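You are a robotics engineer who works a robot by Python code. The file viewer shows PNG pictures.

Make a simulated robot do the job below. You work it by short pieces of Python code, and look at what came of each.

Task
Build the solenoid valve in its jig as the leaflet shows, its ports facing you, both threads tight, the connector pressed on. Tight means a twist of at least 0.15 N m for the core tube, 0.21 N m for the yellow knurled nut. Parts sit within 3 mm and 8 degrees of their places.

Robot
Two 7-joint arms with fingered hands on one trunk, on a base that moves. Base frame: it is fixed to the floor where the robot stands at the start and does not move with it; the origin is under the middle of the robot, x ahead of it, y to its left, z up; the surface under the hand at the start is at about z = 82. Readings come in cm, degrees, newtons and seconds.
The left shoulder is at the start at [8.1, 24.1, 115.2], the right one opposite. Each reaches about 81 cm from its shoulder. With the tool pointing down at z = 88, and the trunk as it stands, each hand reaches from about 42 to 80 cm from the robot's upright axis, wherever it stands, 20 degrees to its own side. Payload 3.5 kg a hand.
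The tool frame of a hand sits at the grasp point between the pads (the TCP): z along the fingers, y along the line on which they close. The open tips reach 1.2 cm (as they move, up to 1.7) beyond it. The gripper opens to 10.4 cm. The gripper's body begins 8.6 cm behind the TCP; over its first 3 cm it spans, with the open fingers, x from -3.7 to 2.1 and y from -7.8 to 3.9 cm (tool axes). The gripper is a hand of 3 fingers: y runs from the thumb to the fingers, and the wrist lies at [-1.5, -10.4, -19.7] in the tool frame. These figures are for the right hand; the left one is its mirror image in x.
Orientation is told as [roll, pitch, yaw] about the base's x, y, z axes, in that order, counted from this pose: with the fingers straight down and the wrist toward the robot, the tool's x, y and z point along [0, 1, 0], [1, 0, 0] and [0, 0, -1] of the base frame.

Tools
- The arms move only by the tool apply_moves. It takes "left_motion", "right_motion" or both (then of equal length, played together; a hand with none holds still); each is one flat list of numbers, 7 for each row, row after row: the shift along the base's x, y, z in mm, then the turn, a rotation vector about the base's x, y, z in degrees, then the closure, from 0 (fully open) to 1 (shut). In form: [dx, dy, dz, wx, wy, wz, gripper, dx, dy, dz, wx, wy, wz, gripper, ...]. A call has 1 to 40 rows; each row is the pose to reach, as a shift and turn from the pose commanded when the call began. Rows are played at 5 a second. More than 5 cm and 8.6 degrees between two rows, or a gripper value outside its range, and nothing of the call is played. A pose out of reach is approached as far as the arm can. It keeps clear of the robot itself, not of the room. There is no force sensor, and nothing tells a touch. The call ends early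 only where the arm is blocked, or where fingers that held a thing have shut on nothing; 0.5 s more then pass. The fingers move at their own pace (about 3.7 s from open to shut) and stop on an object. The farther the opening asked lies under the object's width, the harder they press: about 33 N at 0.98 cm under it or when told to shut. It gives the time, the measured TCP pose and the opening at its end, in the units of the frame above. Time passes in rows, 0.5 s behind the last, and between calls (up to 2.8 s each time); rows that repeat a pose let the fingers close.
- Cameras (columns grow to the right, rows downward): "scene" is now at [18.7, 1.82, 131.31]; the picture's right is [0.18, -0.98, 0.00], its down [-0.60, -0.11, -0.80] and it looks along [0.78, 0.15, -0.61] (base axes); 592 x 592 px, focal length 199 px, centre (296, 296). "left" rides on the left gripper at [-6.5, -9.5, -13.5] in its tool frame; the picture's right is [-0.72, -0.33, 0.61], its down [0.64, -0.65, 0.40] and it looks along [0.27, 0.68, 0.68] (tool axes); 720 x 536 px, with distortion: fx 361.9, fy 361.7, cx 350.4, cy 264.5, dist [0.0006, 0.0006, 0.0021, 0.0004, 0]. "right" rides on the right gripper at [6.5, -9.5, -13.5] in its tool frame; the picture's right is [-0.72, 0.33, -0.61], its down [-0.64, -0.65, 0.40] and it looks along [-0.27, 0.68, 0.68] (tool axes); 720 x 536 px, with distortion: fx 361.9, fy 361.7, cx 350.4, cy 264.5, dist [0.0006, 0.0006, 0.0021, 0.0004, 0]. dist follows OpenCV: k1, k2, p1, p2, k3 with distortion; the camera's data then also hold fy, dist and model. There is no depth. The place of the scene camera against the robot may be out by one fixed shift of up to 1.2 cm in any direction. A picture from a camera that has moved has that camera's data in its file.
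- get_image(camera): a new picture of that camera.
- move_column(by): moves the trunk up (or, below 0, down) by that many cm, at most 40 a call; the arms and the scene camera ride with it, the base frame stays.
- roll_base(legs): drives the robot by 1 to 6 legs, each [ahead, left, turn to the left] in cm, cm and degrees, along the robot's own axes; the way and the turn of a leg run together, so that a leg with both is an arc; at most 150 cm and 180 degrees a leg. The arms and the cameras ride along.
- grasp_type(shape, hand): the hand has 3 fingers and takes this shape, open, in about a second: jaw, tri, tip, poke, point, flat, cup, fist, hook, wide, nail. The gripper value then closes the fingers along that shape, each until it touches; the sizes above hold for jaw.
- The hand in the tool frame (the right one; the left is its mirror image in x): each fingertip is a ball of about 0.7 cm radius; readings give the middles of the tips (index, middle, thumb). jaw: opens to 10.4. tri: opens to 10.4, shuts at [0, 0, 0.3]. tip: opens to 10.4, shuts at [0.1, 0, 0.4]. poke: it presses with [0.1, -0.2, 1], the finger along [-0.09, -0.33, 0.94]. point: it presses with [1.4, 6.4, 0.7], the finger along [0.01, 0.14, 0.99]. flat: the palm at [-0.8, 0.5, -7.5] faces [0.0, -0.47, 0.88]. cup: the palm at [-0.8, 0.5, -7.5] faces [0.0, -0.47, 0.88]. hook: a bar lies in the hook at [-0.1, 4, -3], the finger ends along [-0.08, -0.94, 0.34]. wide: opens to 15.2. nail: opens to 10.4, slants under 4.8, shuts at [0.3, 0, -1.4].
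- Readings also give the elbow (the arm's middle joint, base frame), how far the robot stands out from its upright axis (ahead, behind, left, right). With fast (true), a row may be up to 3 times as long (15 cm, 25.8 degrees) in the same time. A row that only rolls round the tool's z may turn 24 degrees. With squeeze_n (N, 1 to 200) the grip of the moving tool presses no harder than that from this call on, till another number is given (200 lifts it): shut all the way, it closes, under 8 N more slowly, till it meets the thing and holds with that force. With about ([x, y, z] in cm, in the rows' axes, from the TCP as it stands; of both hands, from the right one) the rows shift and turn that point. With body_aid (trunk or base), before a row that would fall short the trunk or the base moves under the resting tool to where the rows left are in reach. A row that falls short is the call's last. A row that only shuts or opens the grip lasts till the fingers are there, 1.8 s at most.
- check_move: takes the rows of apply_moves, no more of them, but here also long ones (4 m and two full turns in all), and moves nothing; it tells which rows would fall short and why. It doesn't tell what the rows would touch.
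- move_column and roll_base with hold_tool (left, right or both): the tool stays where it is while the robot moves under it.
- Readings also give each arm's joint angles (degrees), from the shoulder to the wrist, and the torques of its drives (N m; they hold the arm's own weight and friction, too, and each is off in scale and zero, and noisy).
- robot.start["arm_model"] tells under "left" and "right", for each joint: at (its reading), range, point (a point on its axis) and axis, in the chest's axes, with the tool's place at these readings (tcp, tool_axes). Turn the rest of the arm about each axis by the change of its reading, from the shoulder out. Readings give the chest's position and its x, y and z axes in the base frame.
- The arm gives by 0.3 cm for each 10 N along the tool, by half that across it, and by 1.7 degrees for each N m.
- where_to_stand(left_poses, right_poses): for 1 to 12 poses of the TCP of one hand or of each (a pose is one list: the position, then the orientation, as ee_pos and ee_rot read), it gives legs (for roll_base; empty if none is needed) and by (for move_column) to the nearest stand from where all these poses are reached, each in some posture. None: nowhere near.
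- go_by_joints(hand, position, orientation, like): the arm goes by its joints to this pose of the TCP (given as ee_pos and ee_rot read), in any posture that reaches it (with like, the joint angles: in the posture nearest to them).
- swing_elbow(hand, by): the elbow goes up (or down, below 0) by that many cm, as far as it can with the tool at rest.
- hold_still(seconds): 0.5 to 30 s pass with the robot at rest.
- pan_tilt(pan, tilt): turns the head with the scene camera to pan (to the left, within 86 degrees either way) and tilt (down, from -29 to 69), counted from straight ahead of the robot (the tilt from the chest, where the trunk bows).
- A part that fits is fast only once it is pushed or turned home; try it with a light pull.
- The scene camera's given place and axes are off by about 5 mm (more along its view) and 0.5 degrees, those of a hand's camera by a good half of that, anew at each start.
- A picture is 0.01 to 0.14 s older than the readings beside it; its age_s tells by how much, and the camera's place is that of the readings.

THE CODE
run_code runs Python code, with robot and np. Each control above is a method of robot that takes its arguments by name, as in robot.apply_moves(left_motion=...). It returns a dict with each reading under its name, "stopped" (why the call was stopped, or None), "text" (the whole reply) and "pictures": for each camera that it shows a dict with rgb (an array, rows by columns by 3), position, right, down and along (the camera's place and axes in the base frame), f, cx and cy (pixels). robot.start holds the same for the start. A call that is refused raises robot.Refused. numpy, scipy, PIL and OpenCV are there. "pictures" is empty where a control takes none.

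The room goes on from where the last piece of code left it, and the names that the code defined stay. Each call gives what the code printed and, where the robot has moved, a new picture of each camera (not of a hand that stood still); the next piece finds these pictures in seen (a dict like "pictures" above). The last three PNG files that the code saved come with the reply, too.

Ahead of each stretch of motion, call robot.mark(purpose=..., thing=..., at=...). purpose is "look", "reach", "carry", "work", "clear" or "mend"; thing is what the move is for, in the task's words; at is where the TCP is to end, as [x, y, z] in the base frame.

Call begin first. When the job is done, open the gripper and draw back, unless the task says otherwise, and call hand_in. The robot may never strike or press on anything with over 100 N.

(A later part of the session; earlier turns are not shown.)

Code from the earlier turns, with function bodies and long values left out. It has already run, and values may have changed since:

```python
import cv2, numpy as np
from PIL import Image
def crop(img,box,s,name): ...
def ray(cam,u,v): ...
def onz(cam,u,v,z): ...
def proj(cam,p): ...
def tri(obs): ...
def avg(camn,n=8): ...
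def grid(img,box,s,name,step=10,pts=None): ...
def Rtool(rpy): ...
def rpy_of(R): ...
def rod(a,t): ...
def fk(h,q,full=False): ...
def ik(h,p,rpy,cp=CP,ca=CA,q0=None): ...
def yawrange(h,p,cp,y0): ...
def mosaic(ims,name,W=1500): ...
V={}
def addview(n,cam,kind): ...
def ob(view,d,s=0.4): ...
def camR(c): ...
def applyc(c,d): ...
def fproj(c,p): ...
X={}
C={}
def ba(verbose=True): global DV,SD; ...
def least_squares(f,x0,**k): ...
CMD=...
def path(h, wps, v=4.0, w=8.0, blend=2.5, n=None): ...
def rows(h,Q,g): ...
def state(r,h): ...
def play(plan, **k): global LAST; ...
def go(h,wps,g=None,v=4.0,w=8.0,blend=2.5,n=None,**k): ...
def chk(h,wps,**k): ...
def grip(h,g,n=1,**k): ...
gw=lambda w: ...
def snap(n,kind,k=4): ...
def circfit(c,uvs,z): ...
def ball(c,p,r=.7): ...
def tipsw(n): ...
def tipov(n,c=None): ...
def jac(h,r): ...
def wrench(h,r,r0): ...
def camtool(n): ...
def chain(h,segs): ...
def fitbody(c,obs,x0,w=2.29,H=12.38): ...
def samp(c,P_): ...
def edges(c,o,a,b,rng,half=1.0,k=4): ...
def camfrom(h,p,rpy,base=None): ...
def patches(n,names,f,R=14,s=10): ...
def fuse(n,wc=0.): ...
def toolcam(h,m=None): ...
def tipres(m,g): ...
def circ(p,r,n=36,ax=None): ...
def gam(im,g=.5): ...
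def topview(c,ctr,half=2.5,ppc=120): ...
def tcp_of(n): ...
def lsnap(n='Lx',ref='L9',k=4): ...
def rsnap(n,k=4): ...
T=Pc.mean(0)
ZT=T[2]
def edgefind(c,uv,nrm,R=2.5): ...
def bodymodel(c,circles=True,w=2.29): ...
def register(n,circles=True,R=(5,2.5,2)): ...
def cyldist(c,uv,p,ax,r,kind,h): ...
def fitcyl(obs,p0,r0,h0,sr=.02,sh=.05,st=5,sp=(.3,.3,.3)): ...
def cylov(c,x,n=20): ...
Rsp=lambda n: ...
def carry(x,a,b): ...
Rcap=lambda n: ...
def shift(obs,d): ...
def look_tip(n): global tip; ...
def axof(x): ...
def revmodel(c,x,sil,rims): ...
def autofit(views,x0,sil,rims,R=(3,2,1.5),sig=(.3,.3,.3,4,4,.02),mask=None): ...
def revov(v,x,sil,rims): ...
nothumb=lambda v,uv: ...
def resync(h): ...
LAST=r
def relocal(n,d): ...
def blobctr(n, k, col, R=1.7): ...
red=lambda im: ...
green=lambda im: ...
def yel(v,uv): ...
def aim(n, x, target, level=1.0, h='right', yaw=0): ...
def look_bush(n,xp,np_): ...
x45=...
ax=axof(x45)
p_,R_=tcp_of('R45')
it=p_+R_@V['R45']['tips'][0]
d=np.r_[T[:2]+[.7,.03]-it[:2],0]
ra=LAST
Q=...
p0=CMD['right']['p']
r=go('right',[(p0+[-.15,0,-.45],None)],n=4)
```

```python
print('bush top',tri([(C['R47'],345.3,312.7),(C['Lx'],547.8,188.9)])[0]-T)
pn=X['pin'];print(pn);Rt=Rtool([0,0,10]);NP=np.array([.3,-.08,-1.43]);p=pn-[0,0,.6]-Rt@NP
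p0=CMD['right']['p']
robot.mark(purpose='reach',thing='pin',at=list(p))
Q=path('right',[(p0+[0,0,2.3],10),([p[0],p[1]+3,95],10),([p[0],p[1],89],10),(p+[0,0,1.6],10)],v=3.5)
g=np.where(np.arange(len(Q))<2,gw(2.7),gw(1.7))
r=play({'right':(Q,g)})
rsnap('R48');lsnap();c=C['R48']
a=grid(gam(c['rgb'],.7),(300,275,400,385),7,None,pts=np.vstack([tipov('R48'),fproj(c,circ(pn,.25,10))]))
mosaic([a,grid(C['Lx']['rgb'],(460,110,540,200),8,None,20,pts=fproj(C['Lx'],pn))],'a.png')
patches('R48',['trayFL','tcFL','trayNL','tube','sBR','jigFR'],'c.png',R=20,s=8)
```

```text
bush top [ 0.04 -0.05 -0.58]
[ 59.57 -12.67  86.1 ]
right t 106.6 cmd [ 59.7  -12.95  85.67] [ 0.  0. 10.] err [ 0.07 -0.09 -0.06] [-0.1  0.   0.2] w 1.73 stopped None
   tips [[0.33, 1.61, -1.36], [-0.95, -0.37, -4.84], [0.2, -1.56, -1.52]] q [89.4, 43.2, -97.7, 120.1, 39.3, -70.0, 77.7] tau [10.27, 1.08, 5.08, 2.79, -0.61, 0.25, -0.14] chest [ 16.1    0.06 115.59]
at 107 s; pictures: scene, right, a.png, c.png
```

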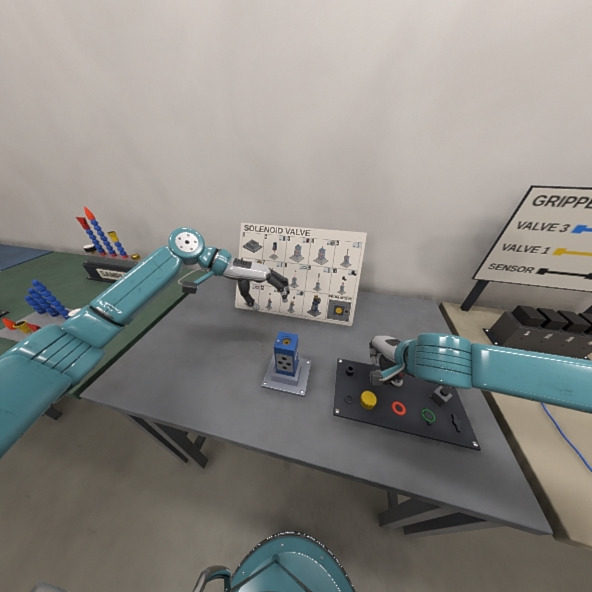

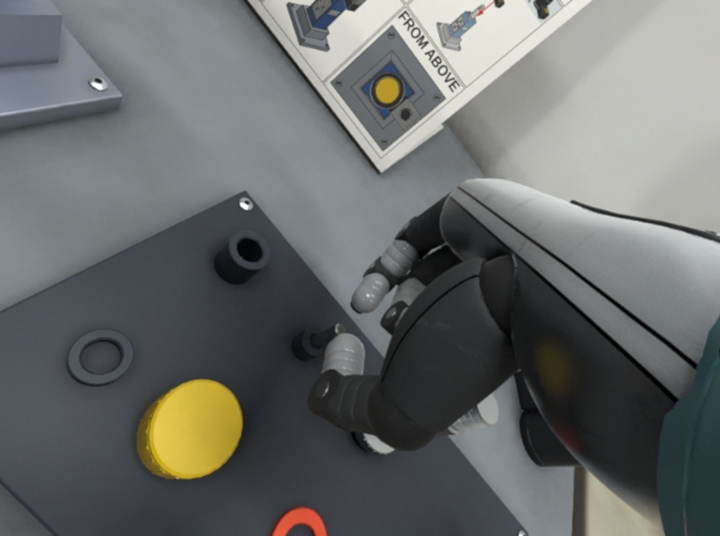

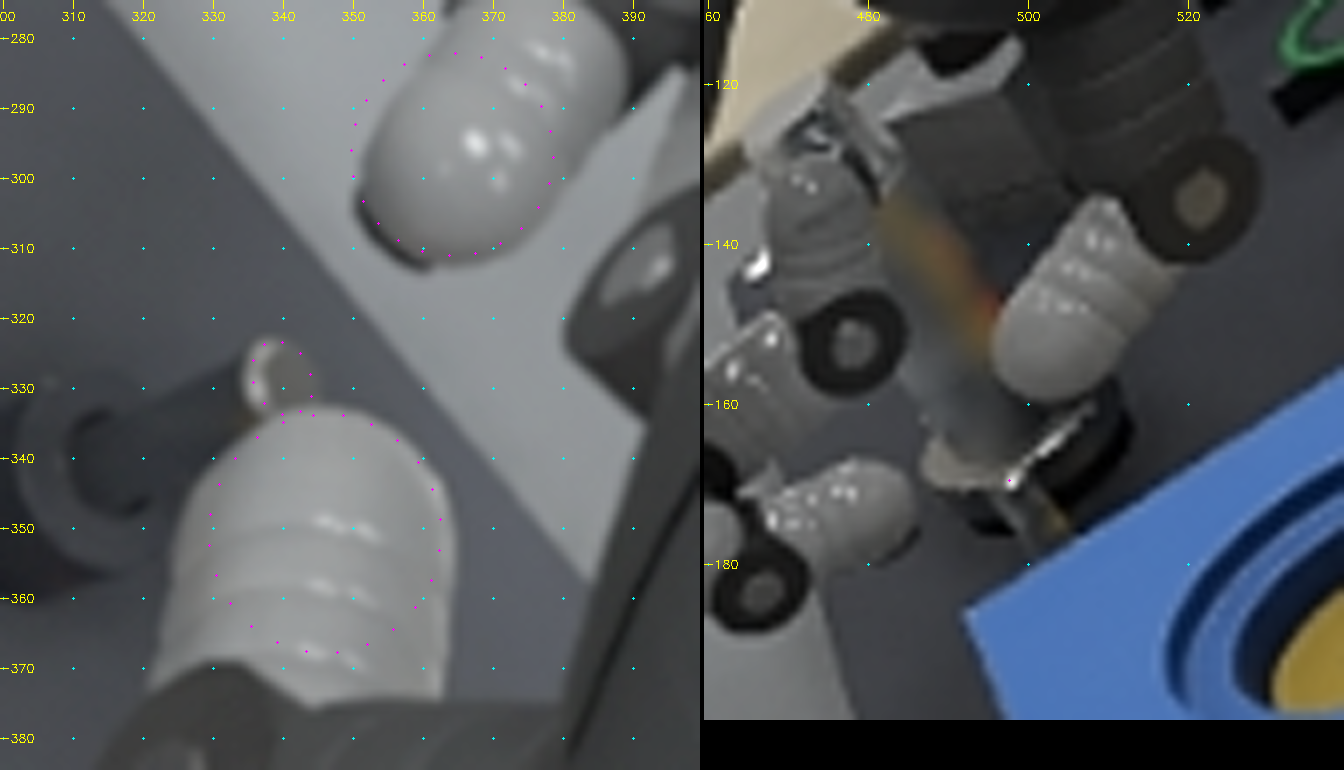

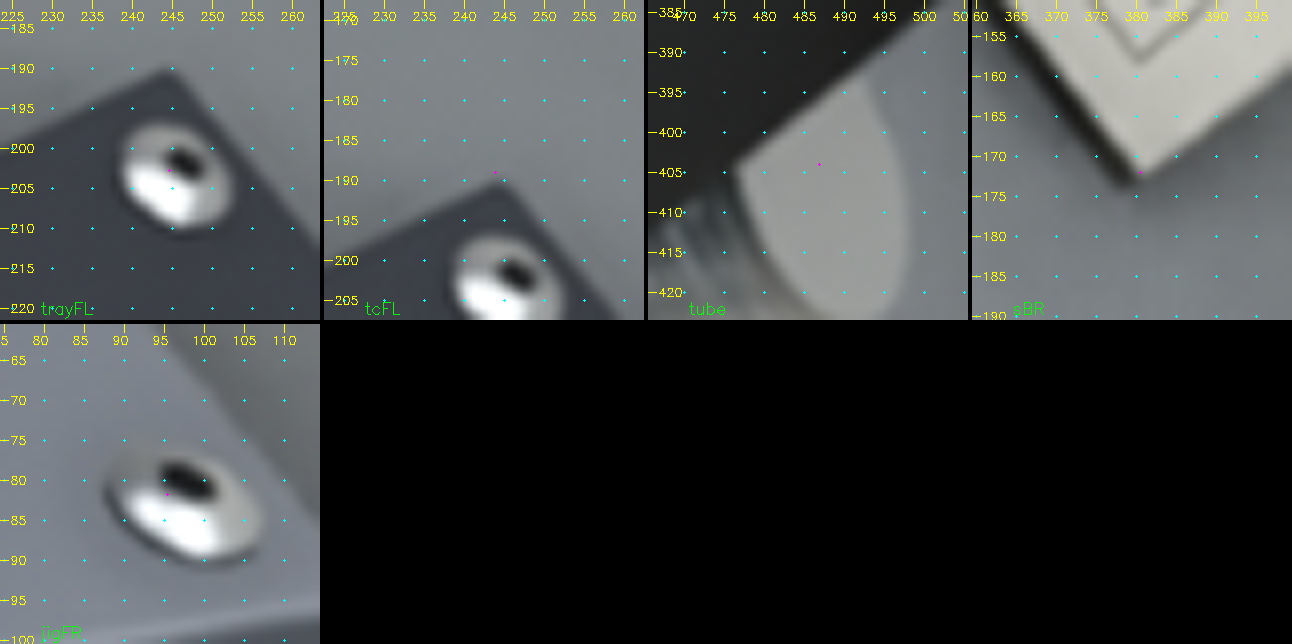

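```python
relocal('R48',dict(trayFL=(245.6,203.5),tcFL=(244.5,189.7),sBR=(380.3,173),jigFR=(97.3,82.7),pin=(340.1,328.5)))
tc=toolcam('right');print(onz(tc,365.2,298.3,-1.38),onz(tc,344.5,352,-1.5))
p_,R_=tcp_of('R48');d=pn-[0,0,.6]-(p_+R_@[.3,-.05,-1.43]);print(d)
assert np.abs(d[:2]).max()<.3
r0=go('right',[(CMD['right']['p']+d,None)],n=3)
rsnap('R49')
r=grip('right',1.0,n=2,squeeze_n=3);print(wrench('right',r,r0))
rsnap('R50');lsnap()
mosaic([grid(gam(C[n]['rgb'],.7),(310,275,395,375),5.5,None) for n in('R49','R50')]+[grid(C['Lx']['rgb'],(470,130,530,200),8,None,20)],'a.png')
```

```text
relocal [-0.02 -0.01 -0.08  0.03  0.   -0.02] [-0.24 -0.1   0.08 -0.06  0.35 -0.43 -0.23  0.23  0.12  0.11]
[ 0.27  1.55 -1.38] [ 0.25 -1.65 -1.5 ]
[-0.05  0.07 -1.59]
right t 107.7 cmd [ 59.64 -12.88  84.08] [ 0.  0. 10.] err [-0.09 -0.07  0.04] [-0.1  0.   0.2] w 1.73 stopped None
   tips [[0.33, 1.61, -1.36], [-0.95, -0.37, -4.84], [0.2, -1.56, -1.52]] q [87.3, 42.5, -98.3, 119.0, 36.8, -69.1, 78.4] tau [9.98, 1.34, 5.14, 2.44, -0.59, 0.39, -0.17] chest [ 16.1    0.06 115.59]
right t 109.2 cmd [ 59.64 -12.88  84.08] [ 0.  0. 10.] err [-0.05 -0.09  0.05] [-0.1  0.   0.2] w 0.23 stopped None
   tips [[0.37, 0.59, -1.28], [-0.88, -0.39, -5.24], [0.29, -1.19, -1.5]] q [87.3, 42.6, -98.3, 119.0, 36.8, -69.1, 78.4] tau [10.37, 0.89, 5.34, 2.81, -0.39, 0.23, -0.16] chest [ 16.11   0.06 115.59]
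('hand exerts', array([-0.73,  1.37,  1.98, -0.47,  0.27, -0.24]), 'force only', array([-1.84, -0.75,  1.88]))
at 109 s; pictures: scene, right, a.png
```

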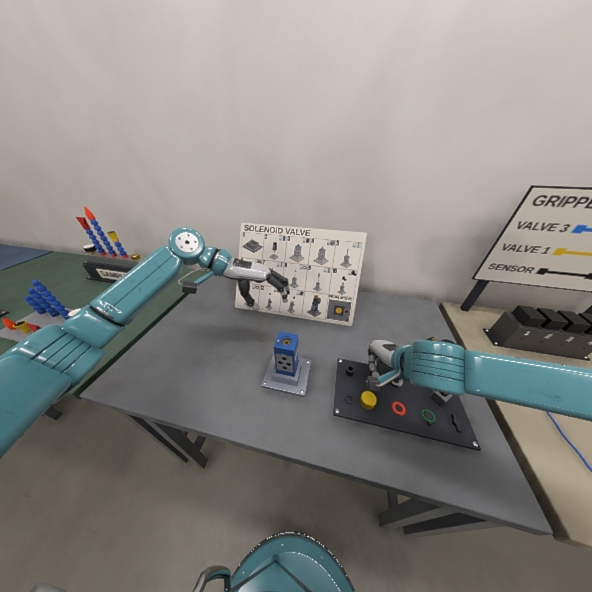

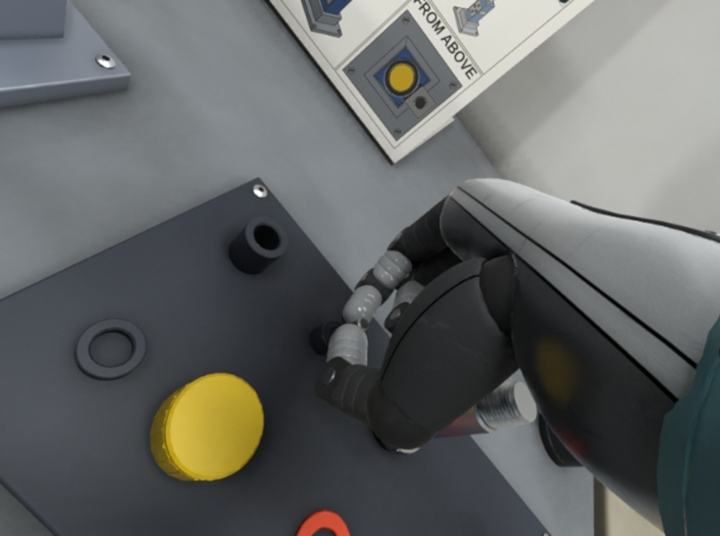

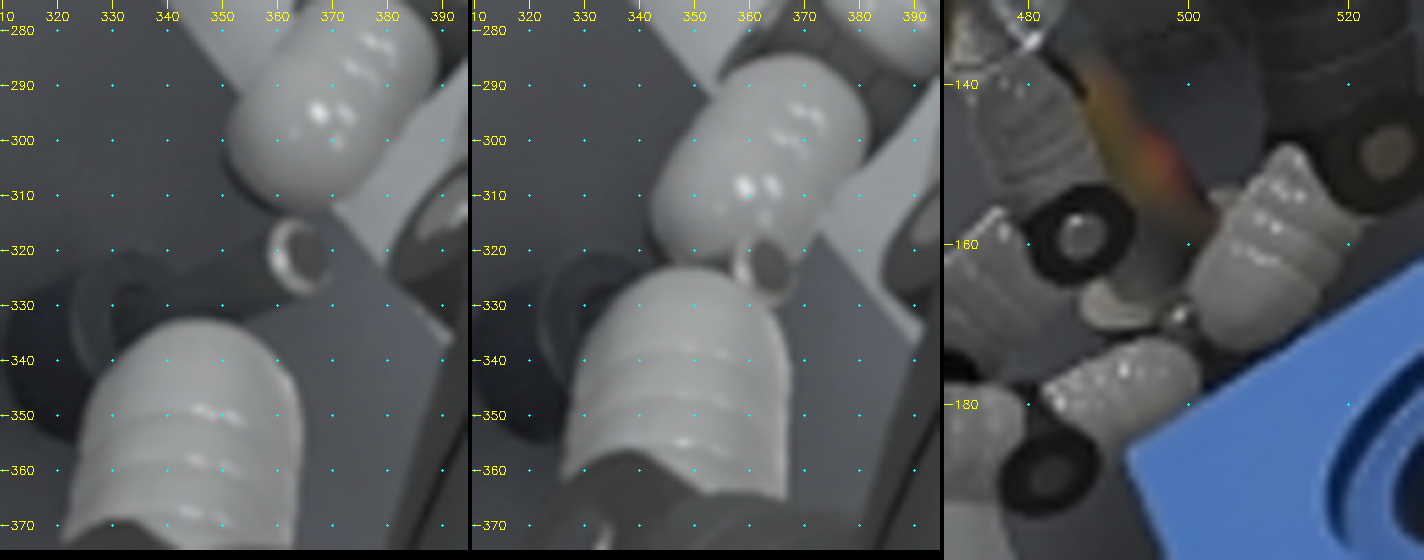

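```python
robot.mark(purpose='carry',thing='pin',at=[T[0],T[1],95.6])
p0=CMD['right']['p'];Rt=Rtool([0,0,10]);PB=np.array([.3,-.1,1.42]);p=T+[0,0,.35]-Rt@PB
Q,_=chain('right',[([(p0+[0,0,1.6],None)],dict(n=3)),([(np.r_[p0[:2],94],None),([p0[0],p0[1]+6,99],10),(np.r_[p[:2],99],10),(p,10)],dict(blend=2.5,v=3.2))])
r=play({'right':(Q,None)})
rsnap('R51');lsnap();register('R51',False);register('Lx',False);snap('Sx','scene')
p_,R_=tcp_of('R51');print(p_-CMD['right']['p'])
mosaic([grid(gam(C['R51']['rgb'],.7),(290,290,385,375),7,None,5),grid(gam(C['Lx']['rgb'],.7),(480,95,580,205),8,None,5),grid(C['Sx']['rgb'],(270,315,305,355),10,None,5)],'b.png')
```

```text
right t 112.7 cmd [57.25  8.56 97.25] [ 0.  0. 10.] err [-0.04 -0.04  0.14] [-0.1  0.   0.2] w 0.24 stopped None
   tips [[0.37, 0.59, -1.28], [-0.97, -0.4, -5.37], [0.33, -1.13, -1.47]] q [103.3, 3.1, -89.7, 101.2, 56.5, -88.7, 88.3] tau [11.11, 1.49, 5.63, 1.33, -0.71, 0.28, -0.27] chest [ 16.08   0.07 115.64]
R51 reg [ 0.05 -0.    0.01 -0.12 -0.02 -0.01] n 112 inl 109 med 0.10
Lx reg [ 0.07 -0.17  0.08 -0.39  0.03  0.2 ] n 117 inl 113 med 0.19
[-0.05 -0.13  0.1 ]
at 113 s; pictures: scene, right, b.png
```

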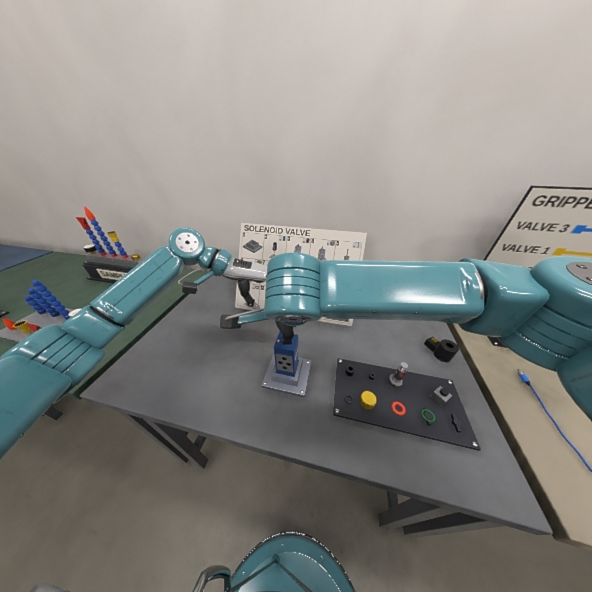

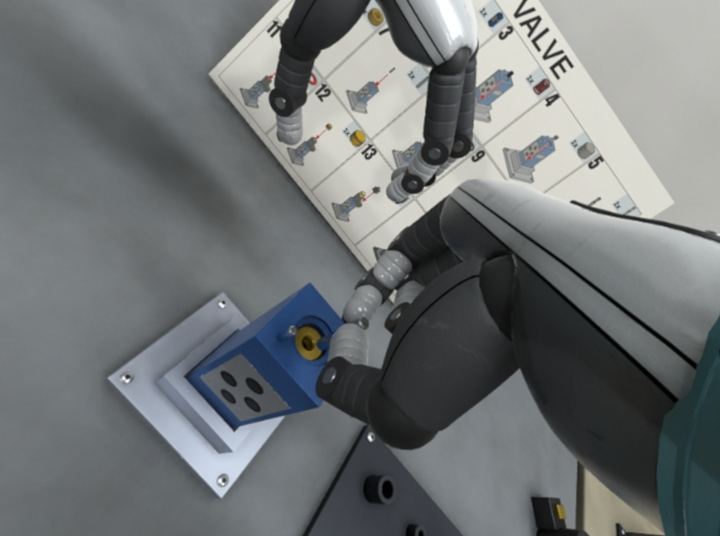

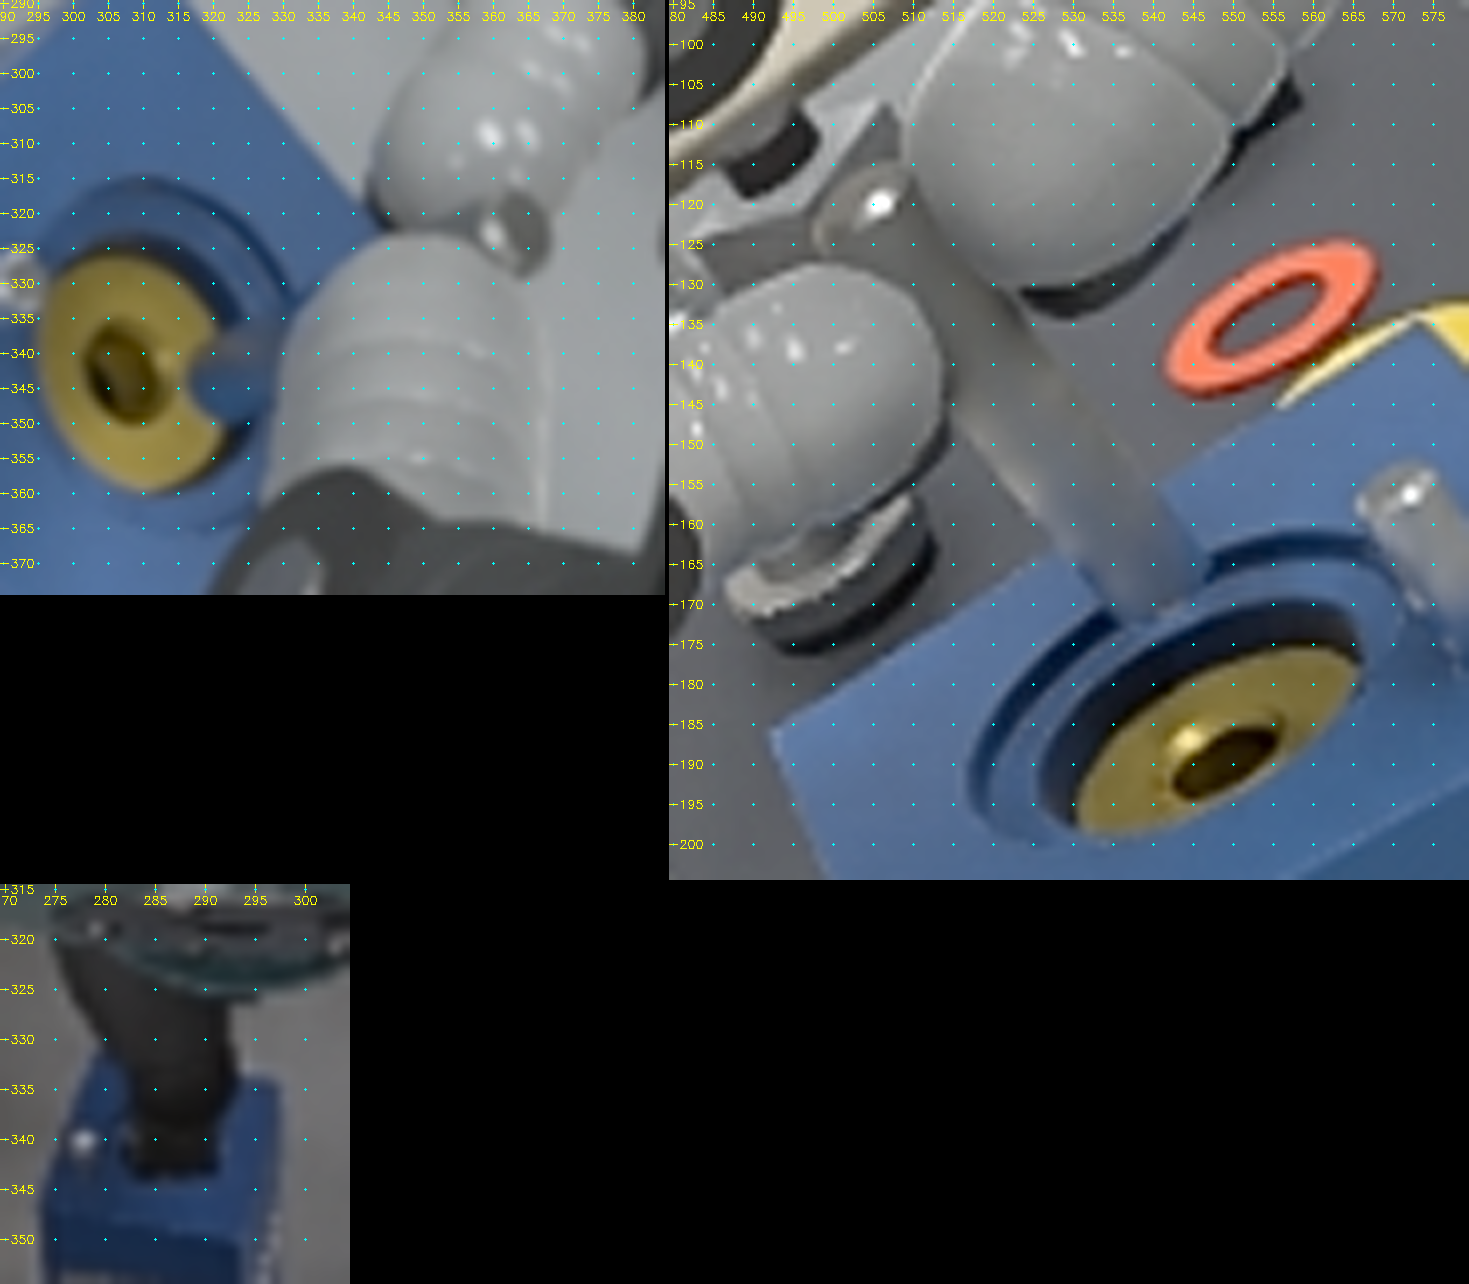

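```python
x51=fitcyl([('R51','b',[(316.4,344),(317.5,339.5),(318.3,348.7),(322,350.7)]),('R51','s',[(326,349.3),(322,336.7)]),('R51','t',[(357.5,322),(362,316.3),(368.4,323.5),(364.5,329.5)]),('Lx','b',[(537,172),(542,170.7),(546.5,166.5)]),('Lx','s',[(533.5,169.5),(529.5,163.3),(516,145),(541,155),(546,162),(527,137)]),('Lx','t',[(497.3,124),(502,117),(509,115)])],T+[0,0,.4],.28,3.3)
hole=tri([(C['R51'],308.3,342.3),(C['Lx'],548,189)])[0];print(hole-T)
p,o=aim('R51',x51,np.r_[hole[:2],ZT-.4]);print(p,o)
assert np.abs(o[:2]).max()<8
ra=LAST
Q,_=chain('right',[([(p,o)],dict(n=3)),([(p-[0,0,.6],o)],dict(n=3))])
r=play({'right':(Q,None)});print(wrench('right',r,ra))
rsnap('R52');lsnap();register('R52',False);register('Lx',False);x=carry(x51,'R51','R52');print(x[:3]-T,x[3:5])
mosaic([grid(gam(C['R52']['rgb'],.7),(290,290,385,375),7,None,5,cylov(C['R52'],x)),grid(gam(C['Lx']['rgb'],.7),(480,95,580,205),8,None,5,cylov(C['Lx'],x))],'b.png')
```

```text
bottom [56.83  8.53 96.03] -T [-0.27, -0.302, 0.547] lean [2.95 0.94] r,h [0.299, 3.284] sd [0.01 0.01 0.01 0.27 0.34 0.   0.02] res [-0.9   0.04 -0.66  0.04  0.39  0.35  0.33  0.12  0.4   0.15  0.2   0.46
  0.38  0.26 -0.38 -1.06  0.33  0.09  0.19  0.32 -0.35 -0.39]
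[ 0.03 -0.02 -0.58]
[57.48  8.81 96.32] [ 0.42 -3.06  9.99]
right t 114.2 cmd [57.48  8.81 95.72] [ 0.42 -3.06  9.99] err [-0.14 -0.08  0.03] [-0.12  0.06  0.21] w 0.24 stopped None
   tips [[0.37, 0.59, -1.28], [-0.97, -0.4, -5.37], [0.33, -1.13, -1.47]] q [102.3, 2.8, -92.8, 102.5, 51.9, -86.9, 91.7] tau [11.06, 0.53, 5.56, 0.99, -0.65, 0.27, -0.15] chest [ 16.16   0.06 115.58]
('hand exerts', array([ 0.59,  4.31, -0.29, -0.76,  0.14, -0.55]), 'force only', array([ 0.09,  0.44, -0.5 ]))
R52 reg [ 0.04 -0.14 -0.03 -0.26 -0.22 -0.01] n 112 inl 106 med 0.10
Lx reg [ 0.01 -0.01  0.   -0.01  0.   -0.05] n 96 inl 82 med 0.10
[ 0.03  0.11 -1.04] [0.3  0.03]
at 114 s; pictures: scene, right, b.png
```

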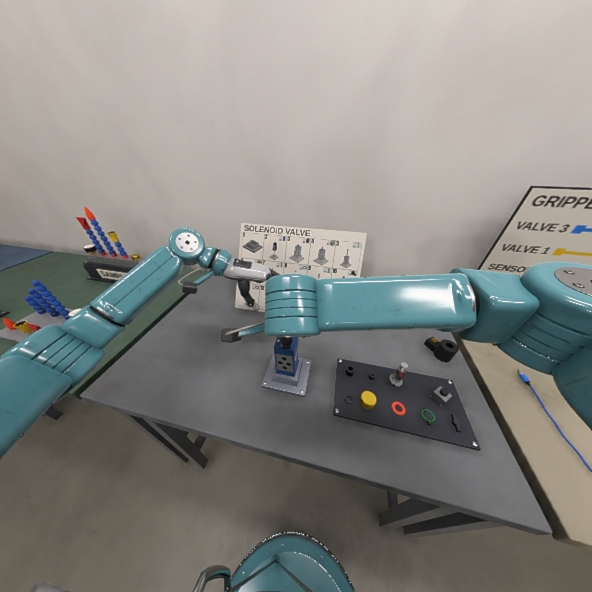

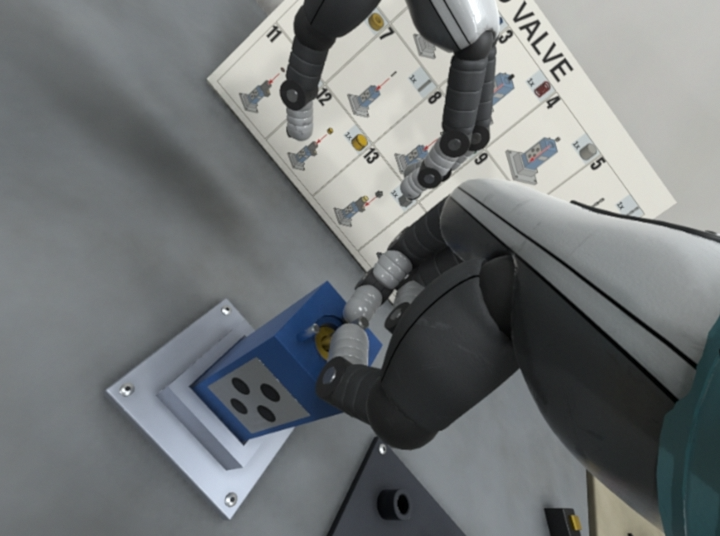

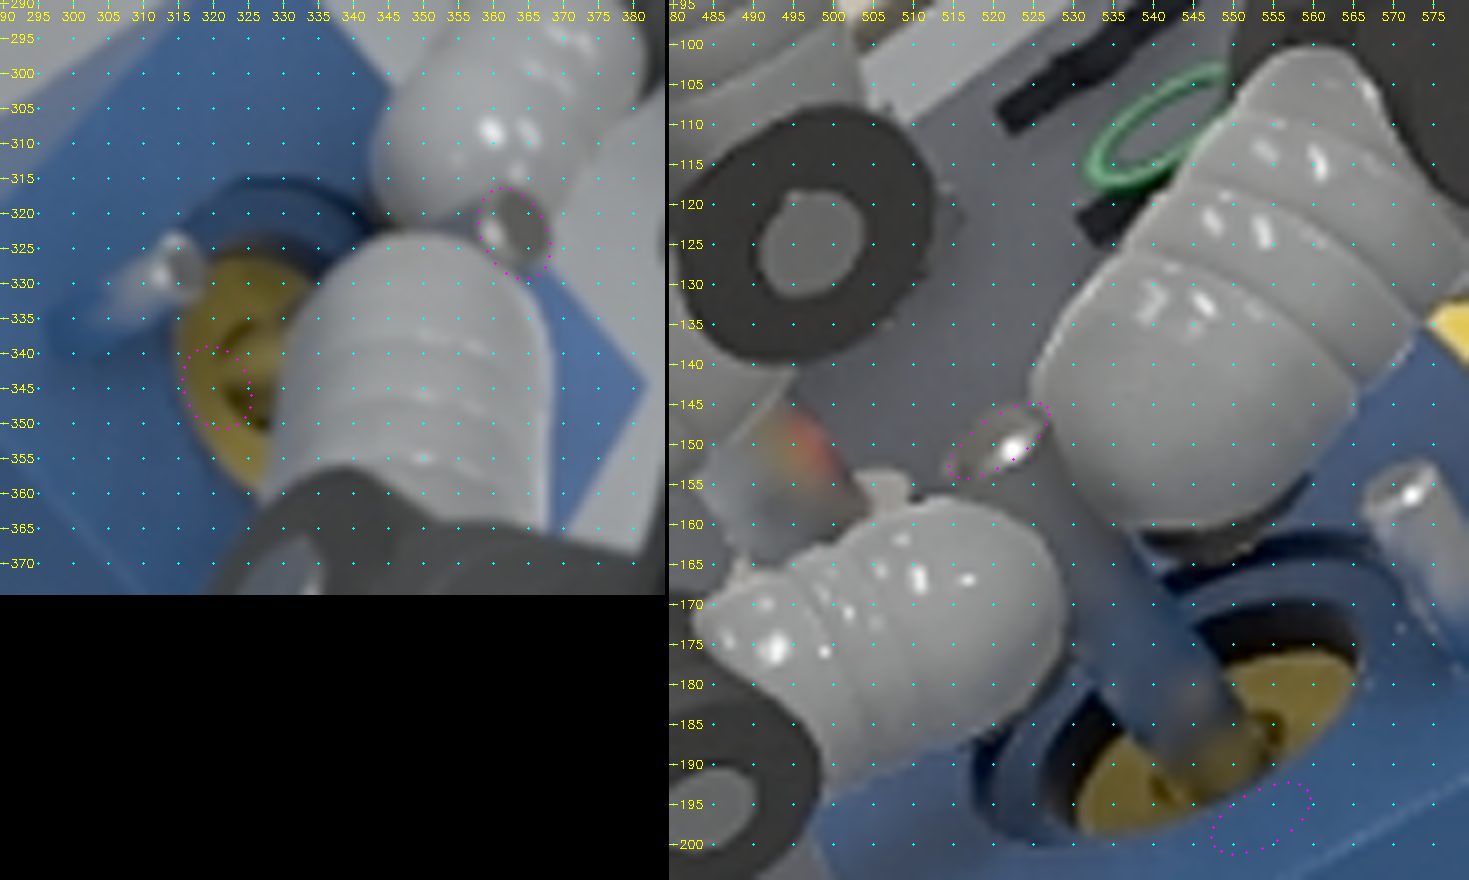

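```python
r=go('right',[(CMD['right']['p']+[0,-.08,-.25],None)],n=2);print(wrench('right',r,ra))
robot.mark(purpose='clear',thing='pin',at=list(CMD['right']['p']))
r=grip('right',gw(3.4))
rsnap('R53');lsnap();register('R53',False);register('Lx',False)
p_,R_=tcp_of('R53')
def sideview(cam,n,x,f,half=(7,4),ctr=(0,-2.5),ppc=100):
    p_,R_=tcp_of(n);ys=np.arange(half[0],-half[0],-1/ppc)+ctr[0];zs=np.arange(-half[1],half[1],1/ppc)+ctr[1]
    Pw=p_+R_[:,0]*x+ys[None,:,None]*R_[:,1]+zs[:,None,None]*R_[:,2];im=gam(samp(cam,Pw),.7).copy()
    for y in range(-half[0],half[0]+1):
        for z in range(-8,4):
            q=(int((ys[0]-y)*ppc),int((z-zs[0])*ppc));cv2.circle(im,q,2,(0,255,255),-1)
            if y==0 or z==0: cv2.putText(im,'%d,%d'%(y,z),q,0,.45,(255,255,0),1)
    Image.fromarray(im).save(f)
sideview(C['Lx'],'R53',.25,'a.png')
mosaic([grid(gam(C['R53']['rgb'],.7),(300,280,395,365),7,None,5),grid(gam(C['Lx']['rgb'],.7),(490,120,590,215),8,None,5)],'b.png')
mosaic([grid(gam(C['R39']['rgb'],.6),(280,425,450,536),6,None,10),grid(gam(C['L6']['rgb'],.6),(325,120,385,170),8,None,10)],'c.png',1600)
```

```text
right t 114.8 cmd [57.48  8.73 95.47] [ 0.42 -3.06  9.99] err [-0.21  0.02 -0.02] [-0.12  0.26  0.31] w 0.24 stopped None
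   tips [[0.37, 0.59, -1.28], [-0.97, -0.4, -5.37], [0.33, -1.13, -1.47]] q [102.1, 3.0, -93.0, 102.7, 51.7, -86.8, 91.8] tau [10.98, 1.04, 5.52, 1.61, -0.68, 0.23, -0.13] chest [ 16.17   0.06 115.58]
('hand exerts', array([-1.52,  0.5 , -0.46, -0.04, -0.31, -0.25]), 'force only', array([-0.52, -0.05,  0.15]))
right t 116.2 cmd [57.48  8.73 95.47] [ 0.42 -3.06  9.99] err [-0.21  0.03 -0.  ] [-0.12  0.26  0.31] w 3.46 stopped None
   tips [[0.22, 2.45, -1.32], [-0.92, -0.38, -4.81], [0.11, -2.55, -1.51]] q [102.1, 3.0, -93.0, 102.7, 51.7, -86.8, 91.8] tau [11.47, 0.67, 5.95, 1.37, -0.63, 0.2, -0.18] chest [ 16.17   0.06 115.58]
R53 reg [ 0.07 -0.11  0.08 -0.15 -0.02 -0.02] n 116 inl 112 med 0.10
Lx reg [ 0.04 -0.18  0.02 -0.54  0.    0.08] n 111 inl 105 med 0.11
at 116 s; pictures: scene, right, a.png, b.png, c.png
```

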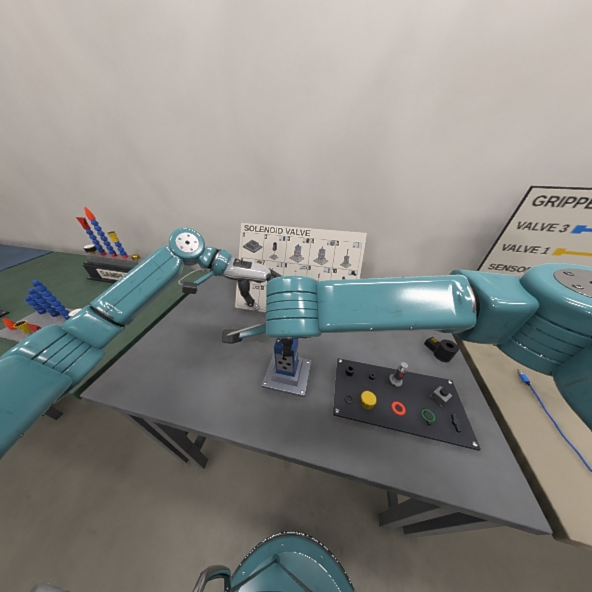

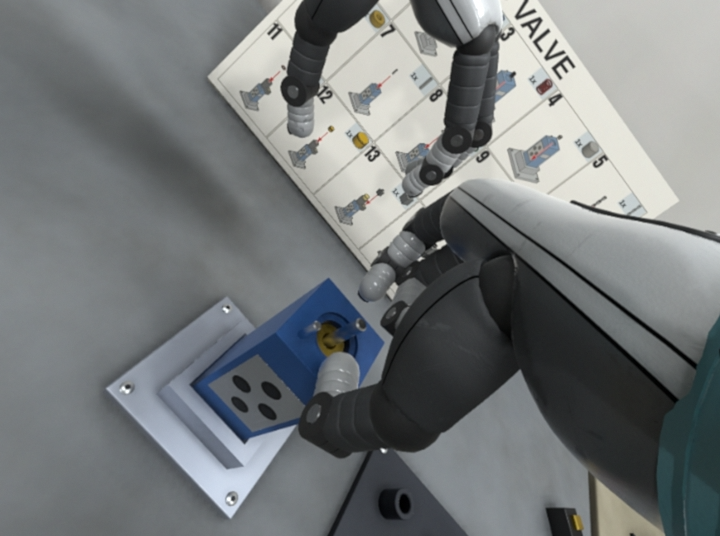

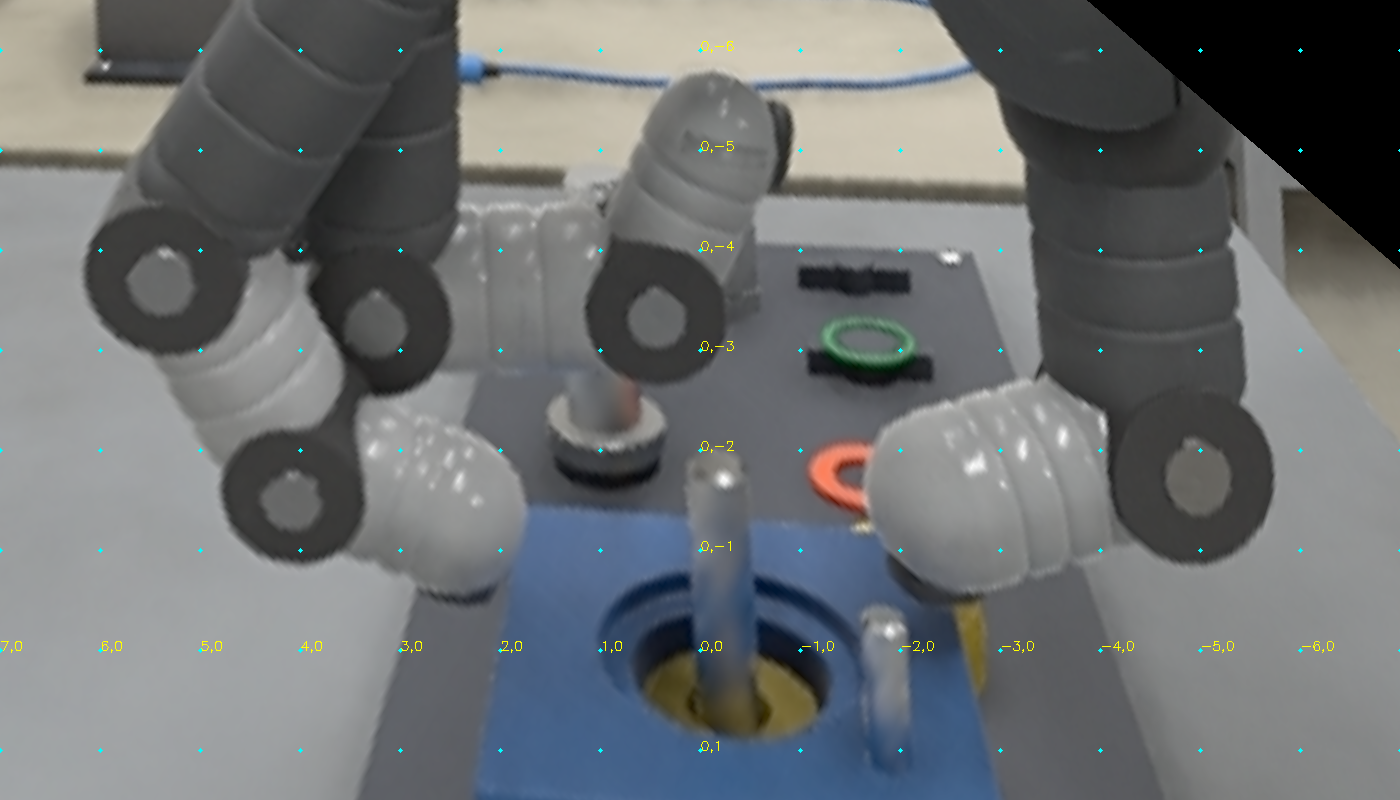

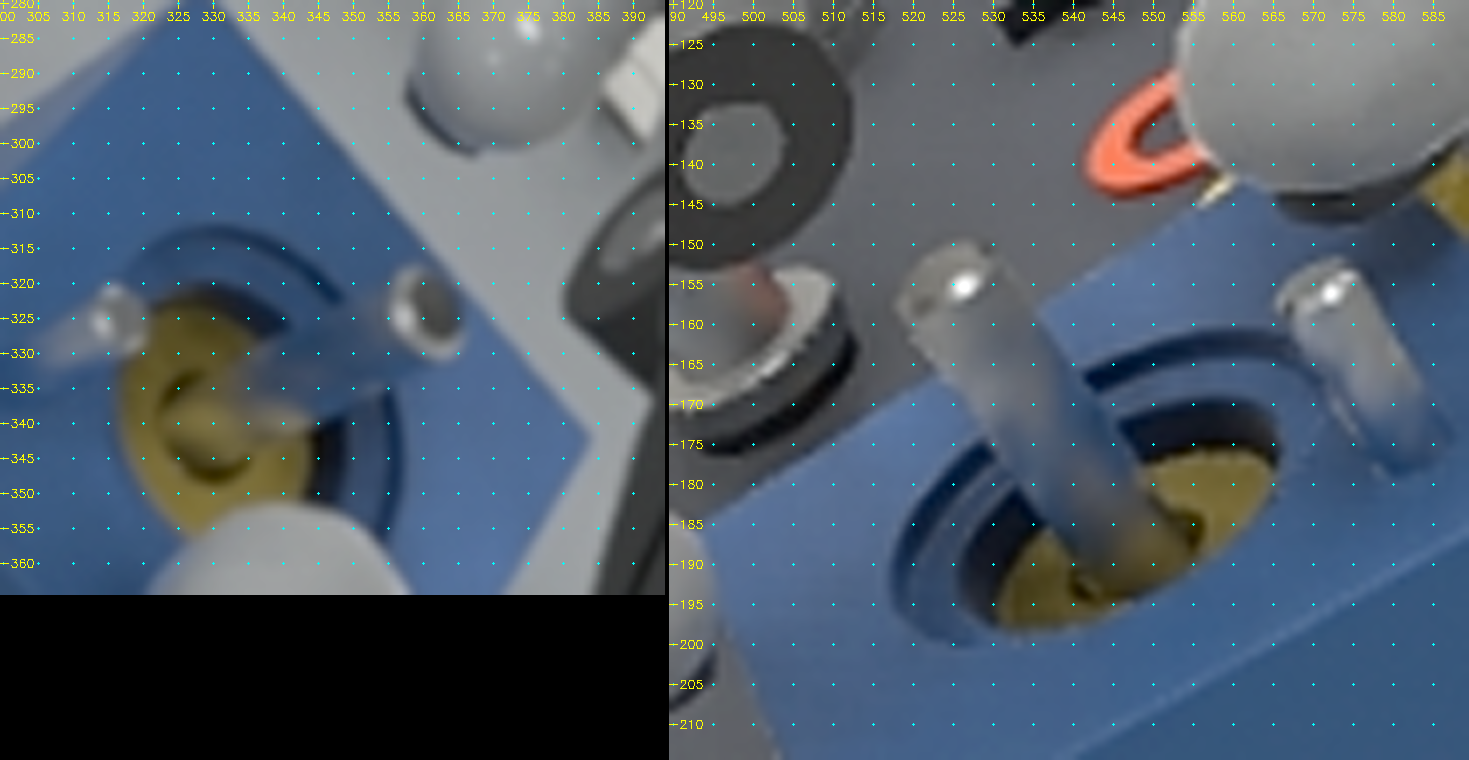

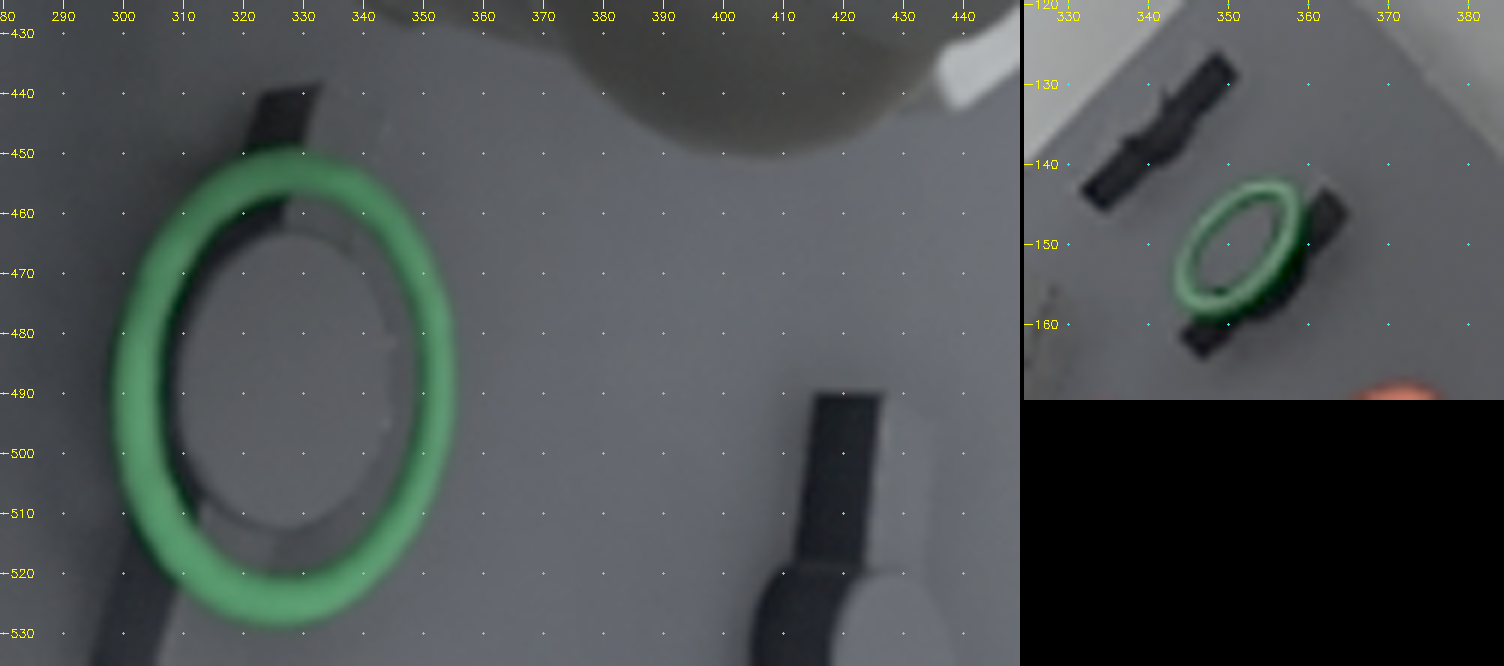

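```python
print('pin top',tri([(C['R53'],361.3,323.8),(C['Lx'],523.5,154.3)])[0]-T)
og=X['oring'];print(og);Rt=Rtool([0,0,50]);p=og-Rt@[.2,-.08,-1.42]
p0=CMD['right']['p']
robot.mark(purpose='reach',thing='O-ring',at=list(p))
r=go('right',[(p0+[0,0,2.8],10),([p[0],p[1]+3,96],46),([p[0],p[1],90],50),(p+[0,0,1.7],50)],v=3.8)
rsnap('R54');lsnap();c=C['R54']
a=grid(gam(c['rgb'],.7),(290,265,400,395),6,None,pts=np.vstack([tipov('R54'),fproj(c,circ(og,1.13,20))]))
mosaic([a,grid(C['Lx']['rgb'],(480,50,590,160),7,None,20)],'a.png')
patches('R54',['trayFL','tcFL','trayNL','tube','jigNR','jigFR','jpNR'],'c.png',R=20,s=8)
```

```text
pin top [0.06 0.01 1.86]
[ 52.   -23.53  83.67]
right t 119.4 cmd [ 52.21 -23.6   83.95] [ 0.  0. 50.] err [0.02 0.06 0.04] [-0.1 -0.1 -0.2] w 3.41 stopped None
   tips [[0.22, 2.45, -1.32], [-0.92, -0.38, -4.81], [0.11, -2.55, -1.51]] q [83.8, 74.1, -96.9, 125.1, 69.3, -37.5, 5.9] tau [7.44, 2.04, 4.79, 3.17, -0.1, 0.81, -0.19] chest [ 16.16   0.06 115.63]
at 119 s; pictures: scene, right, a.png, c.png
```

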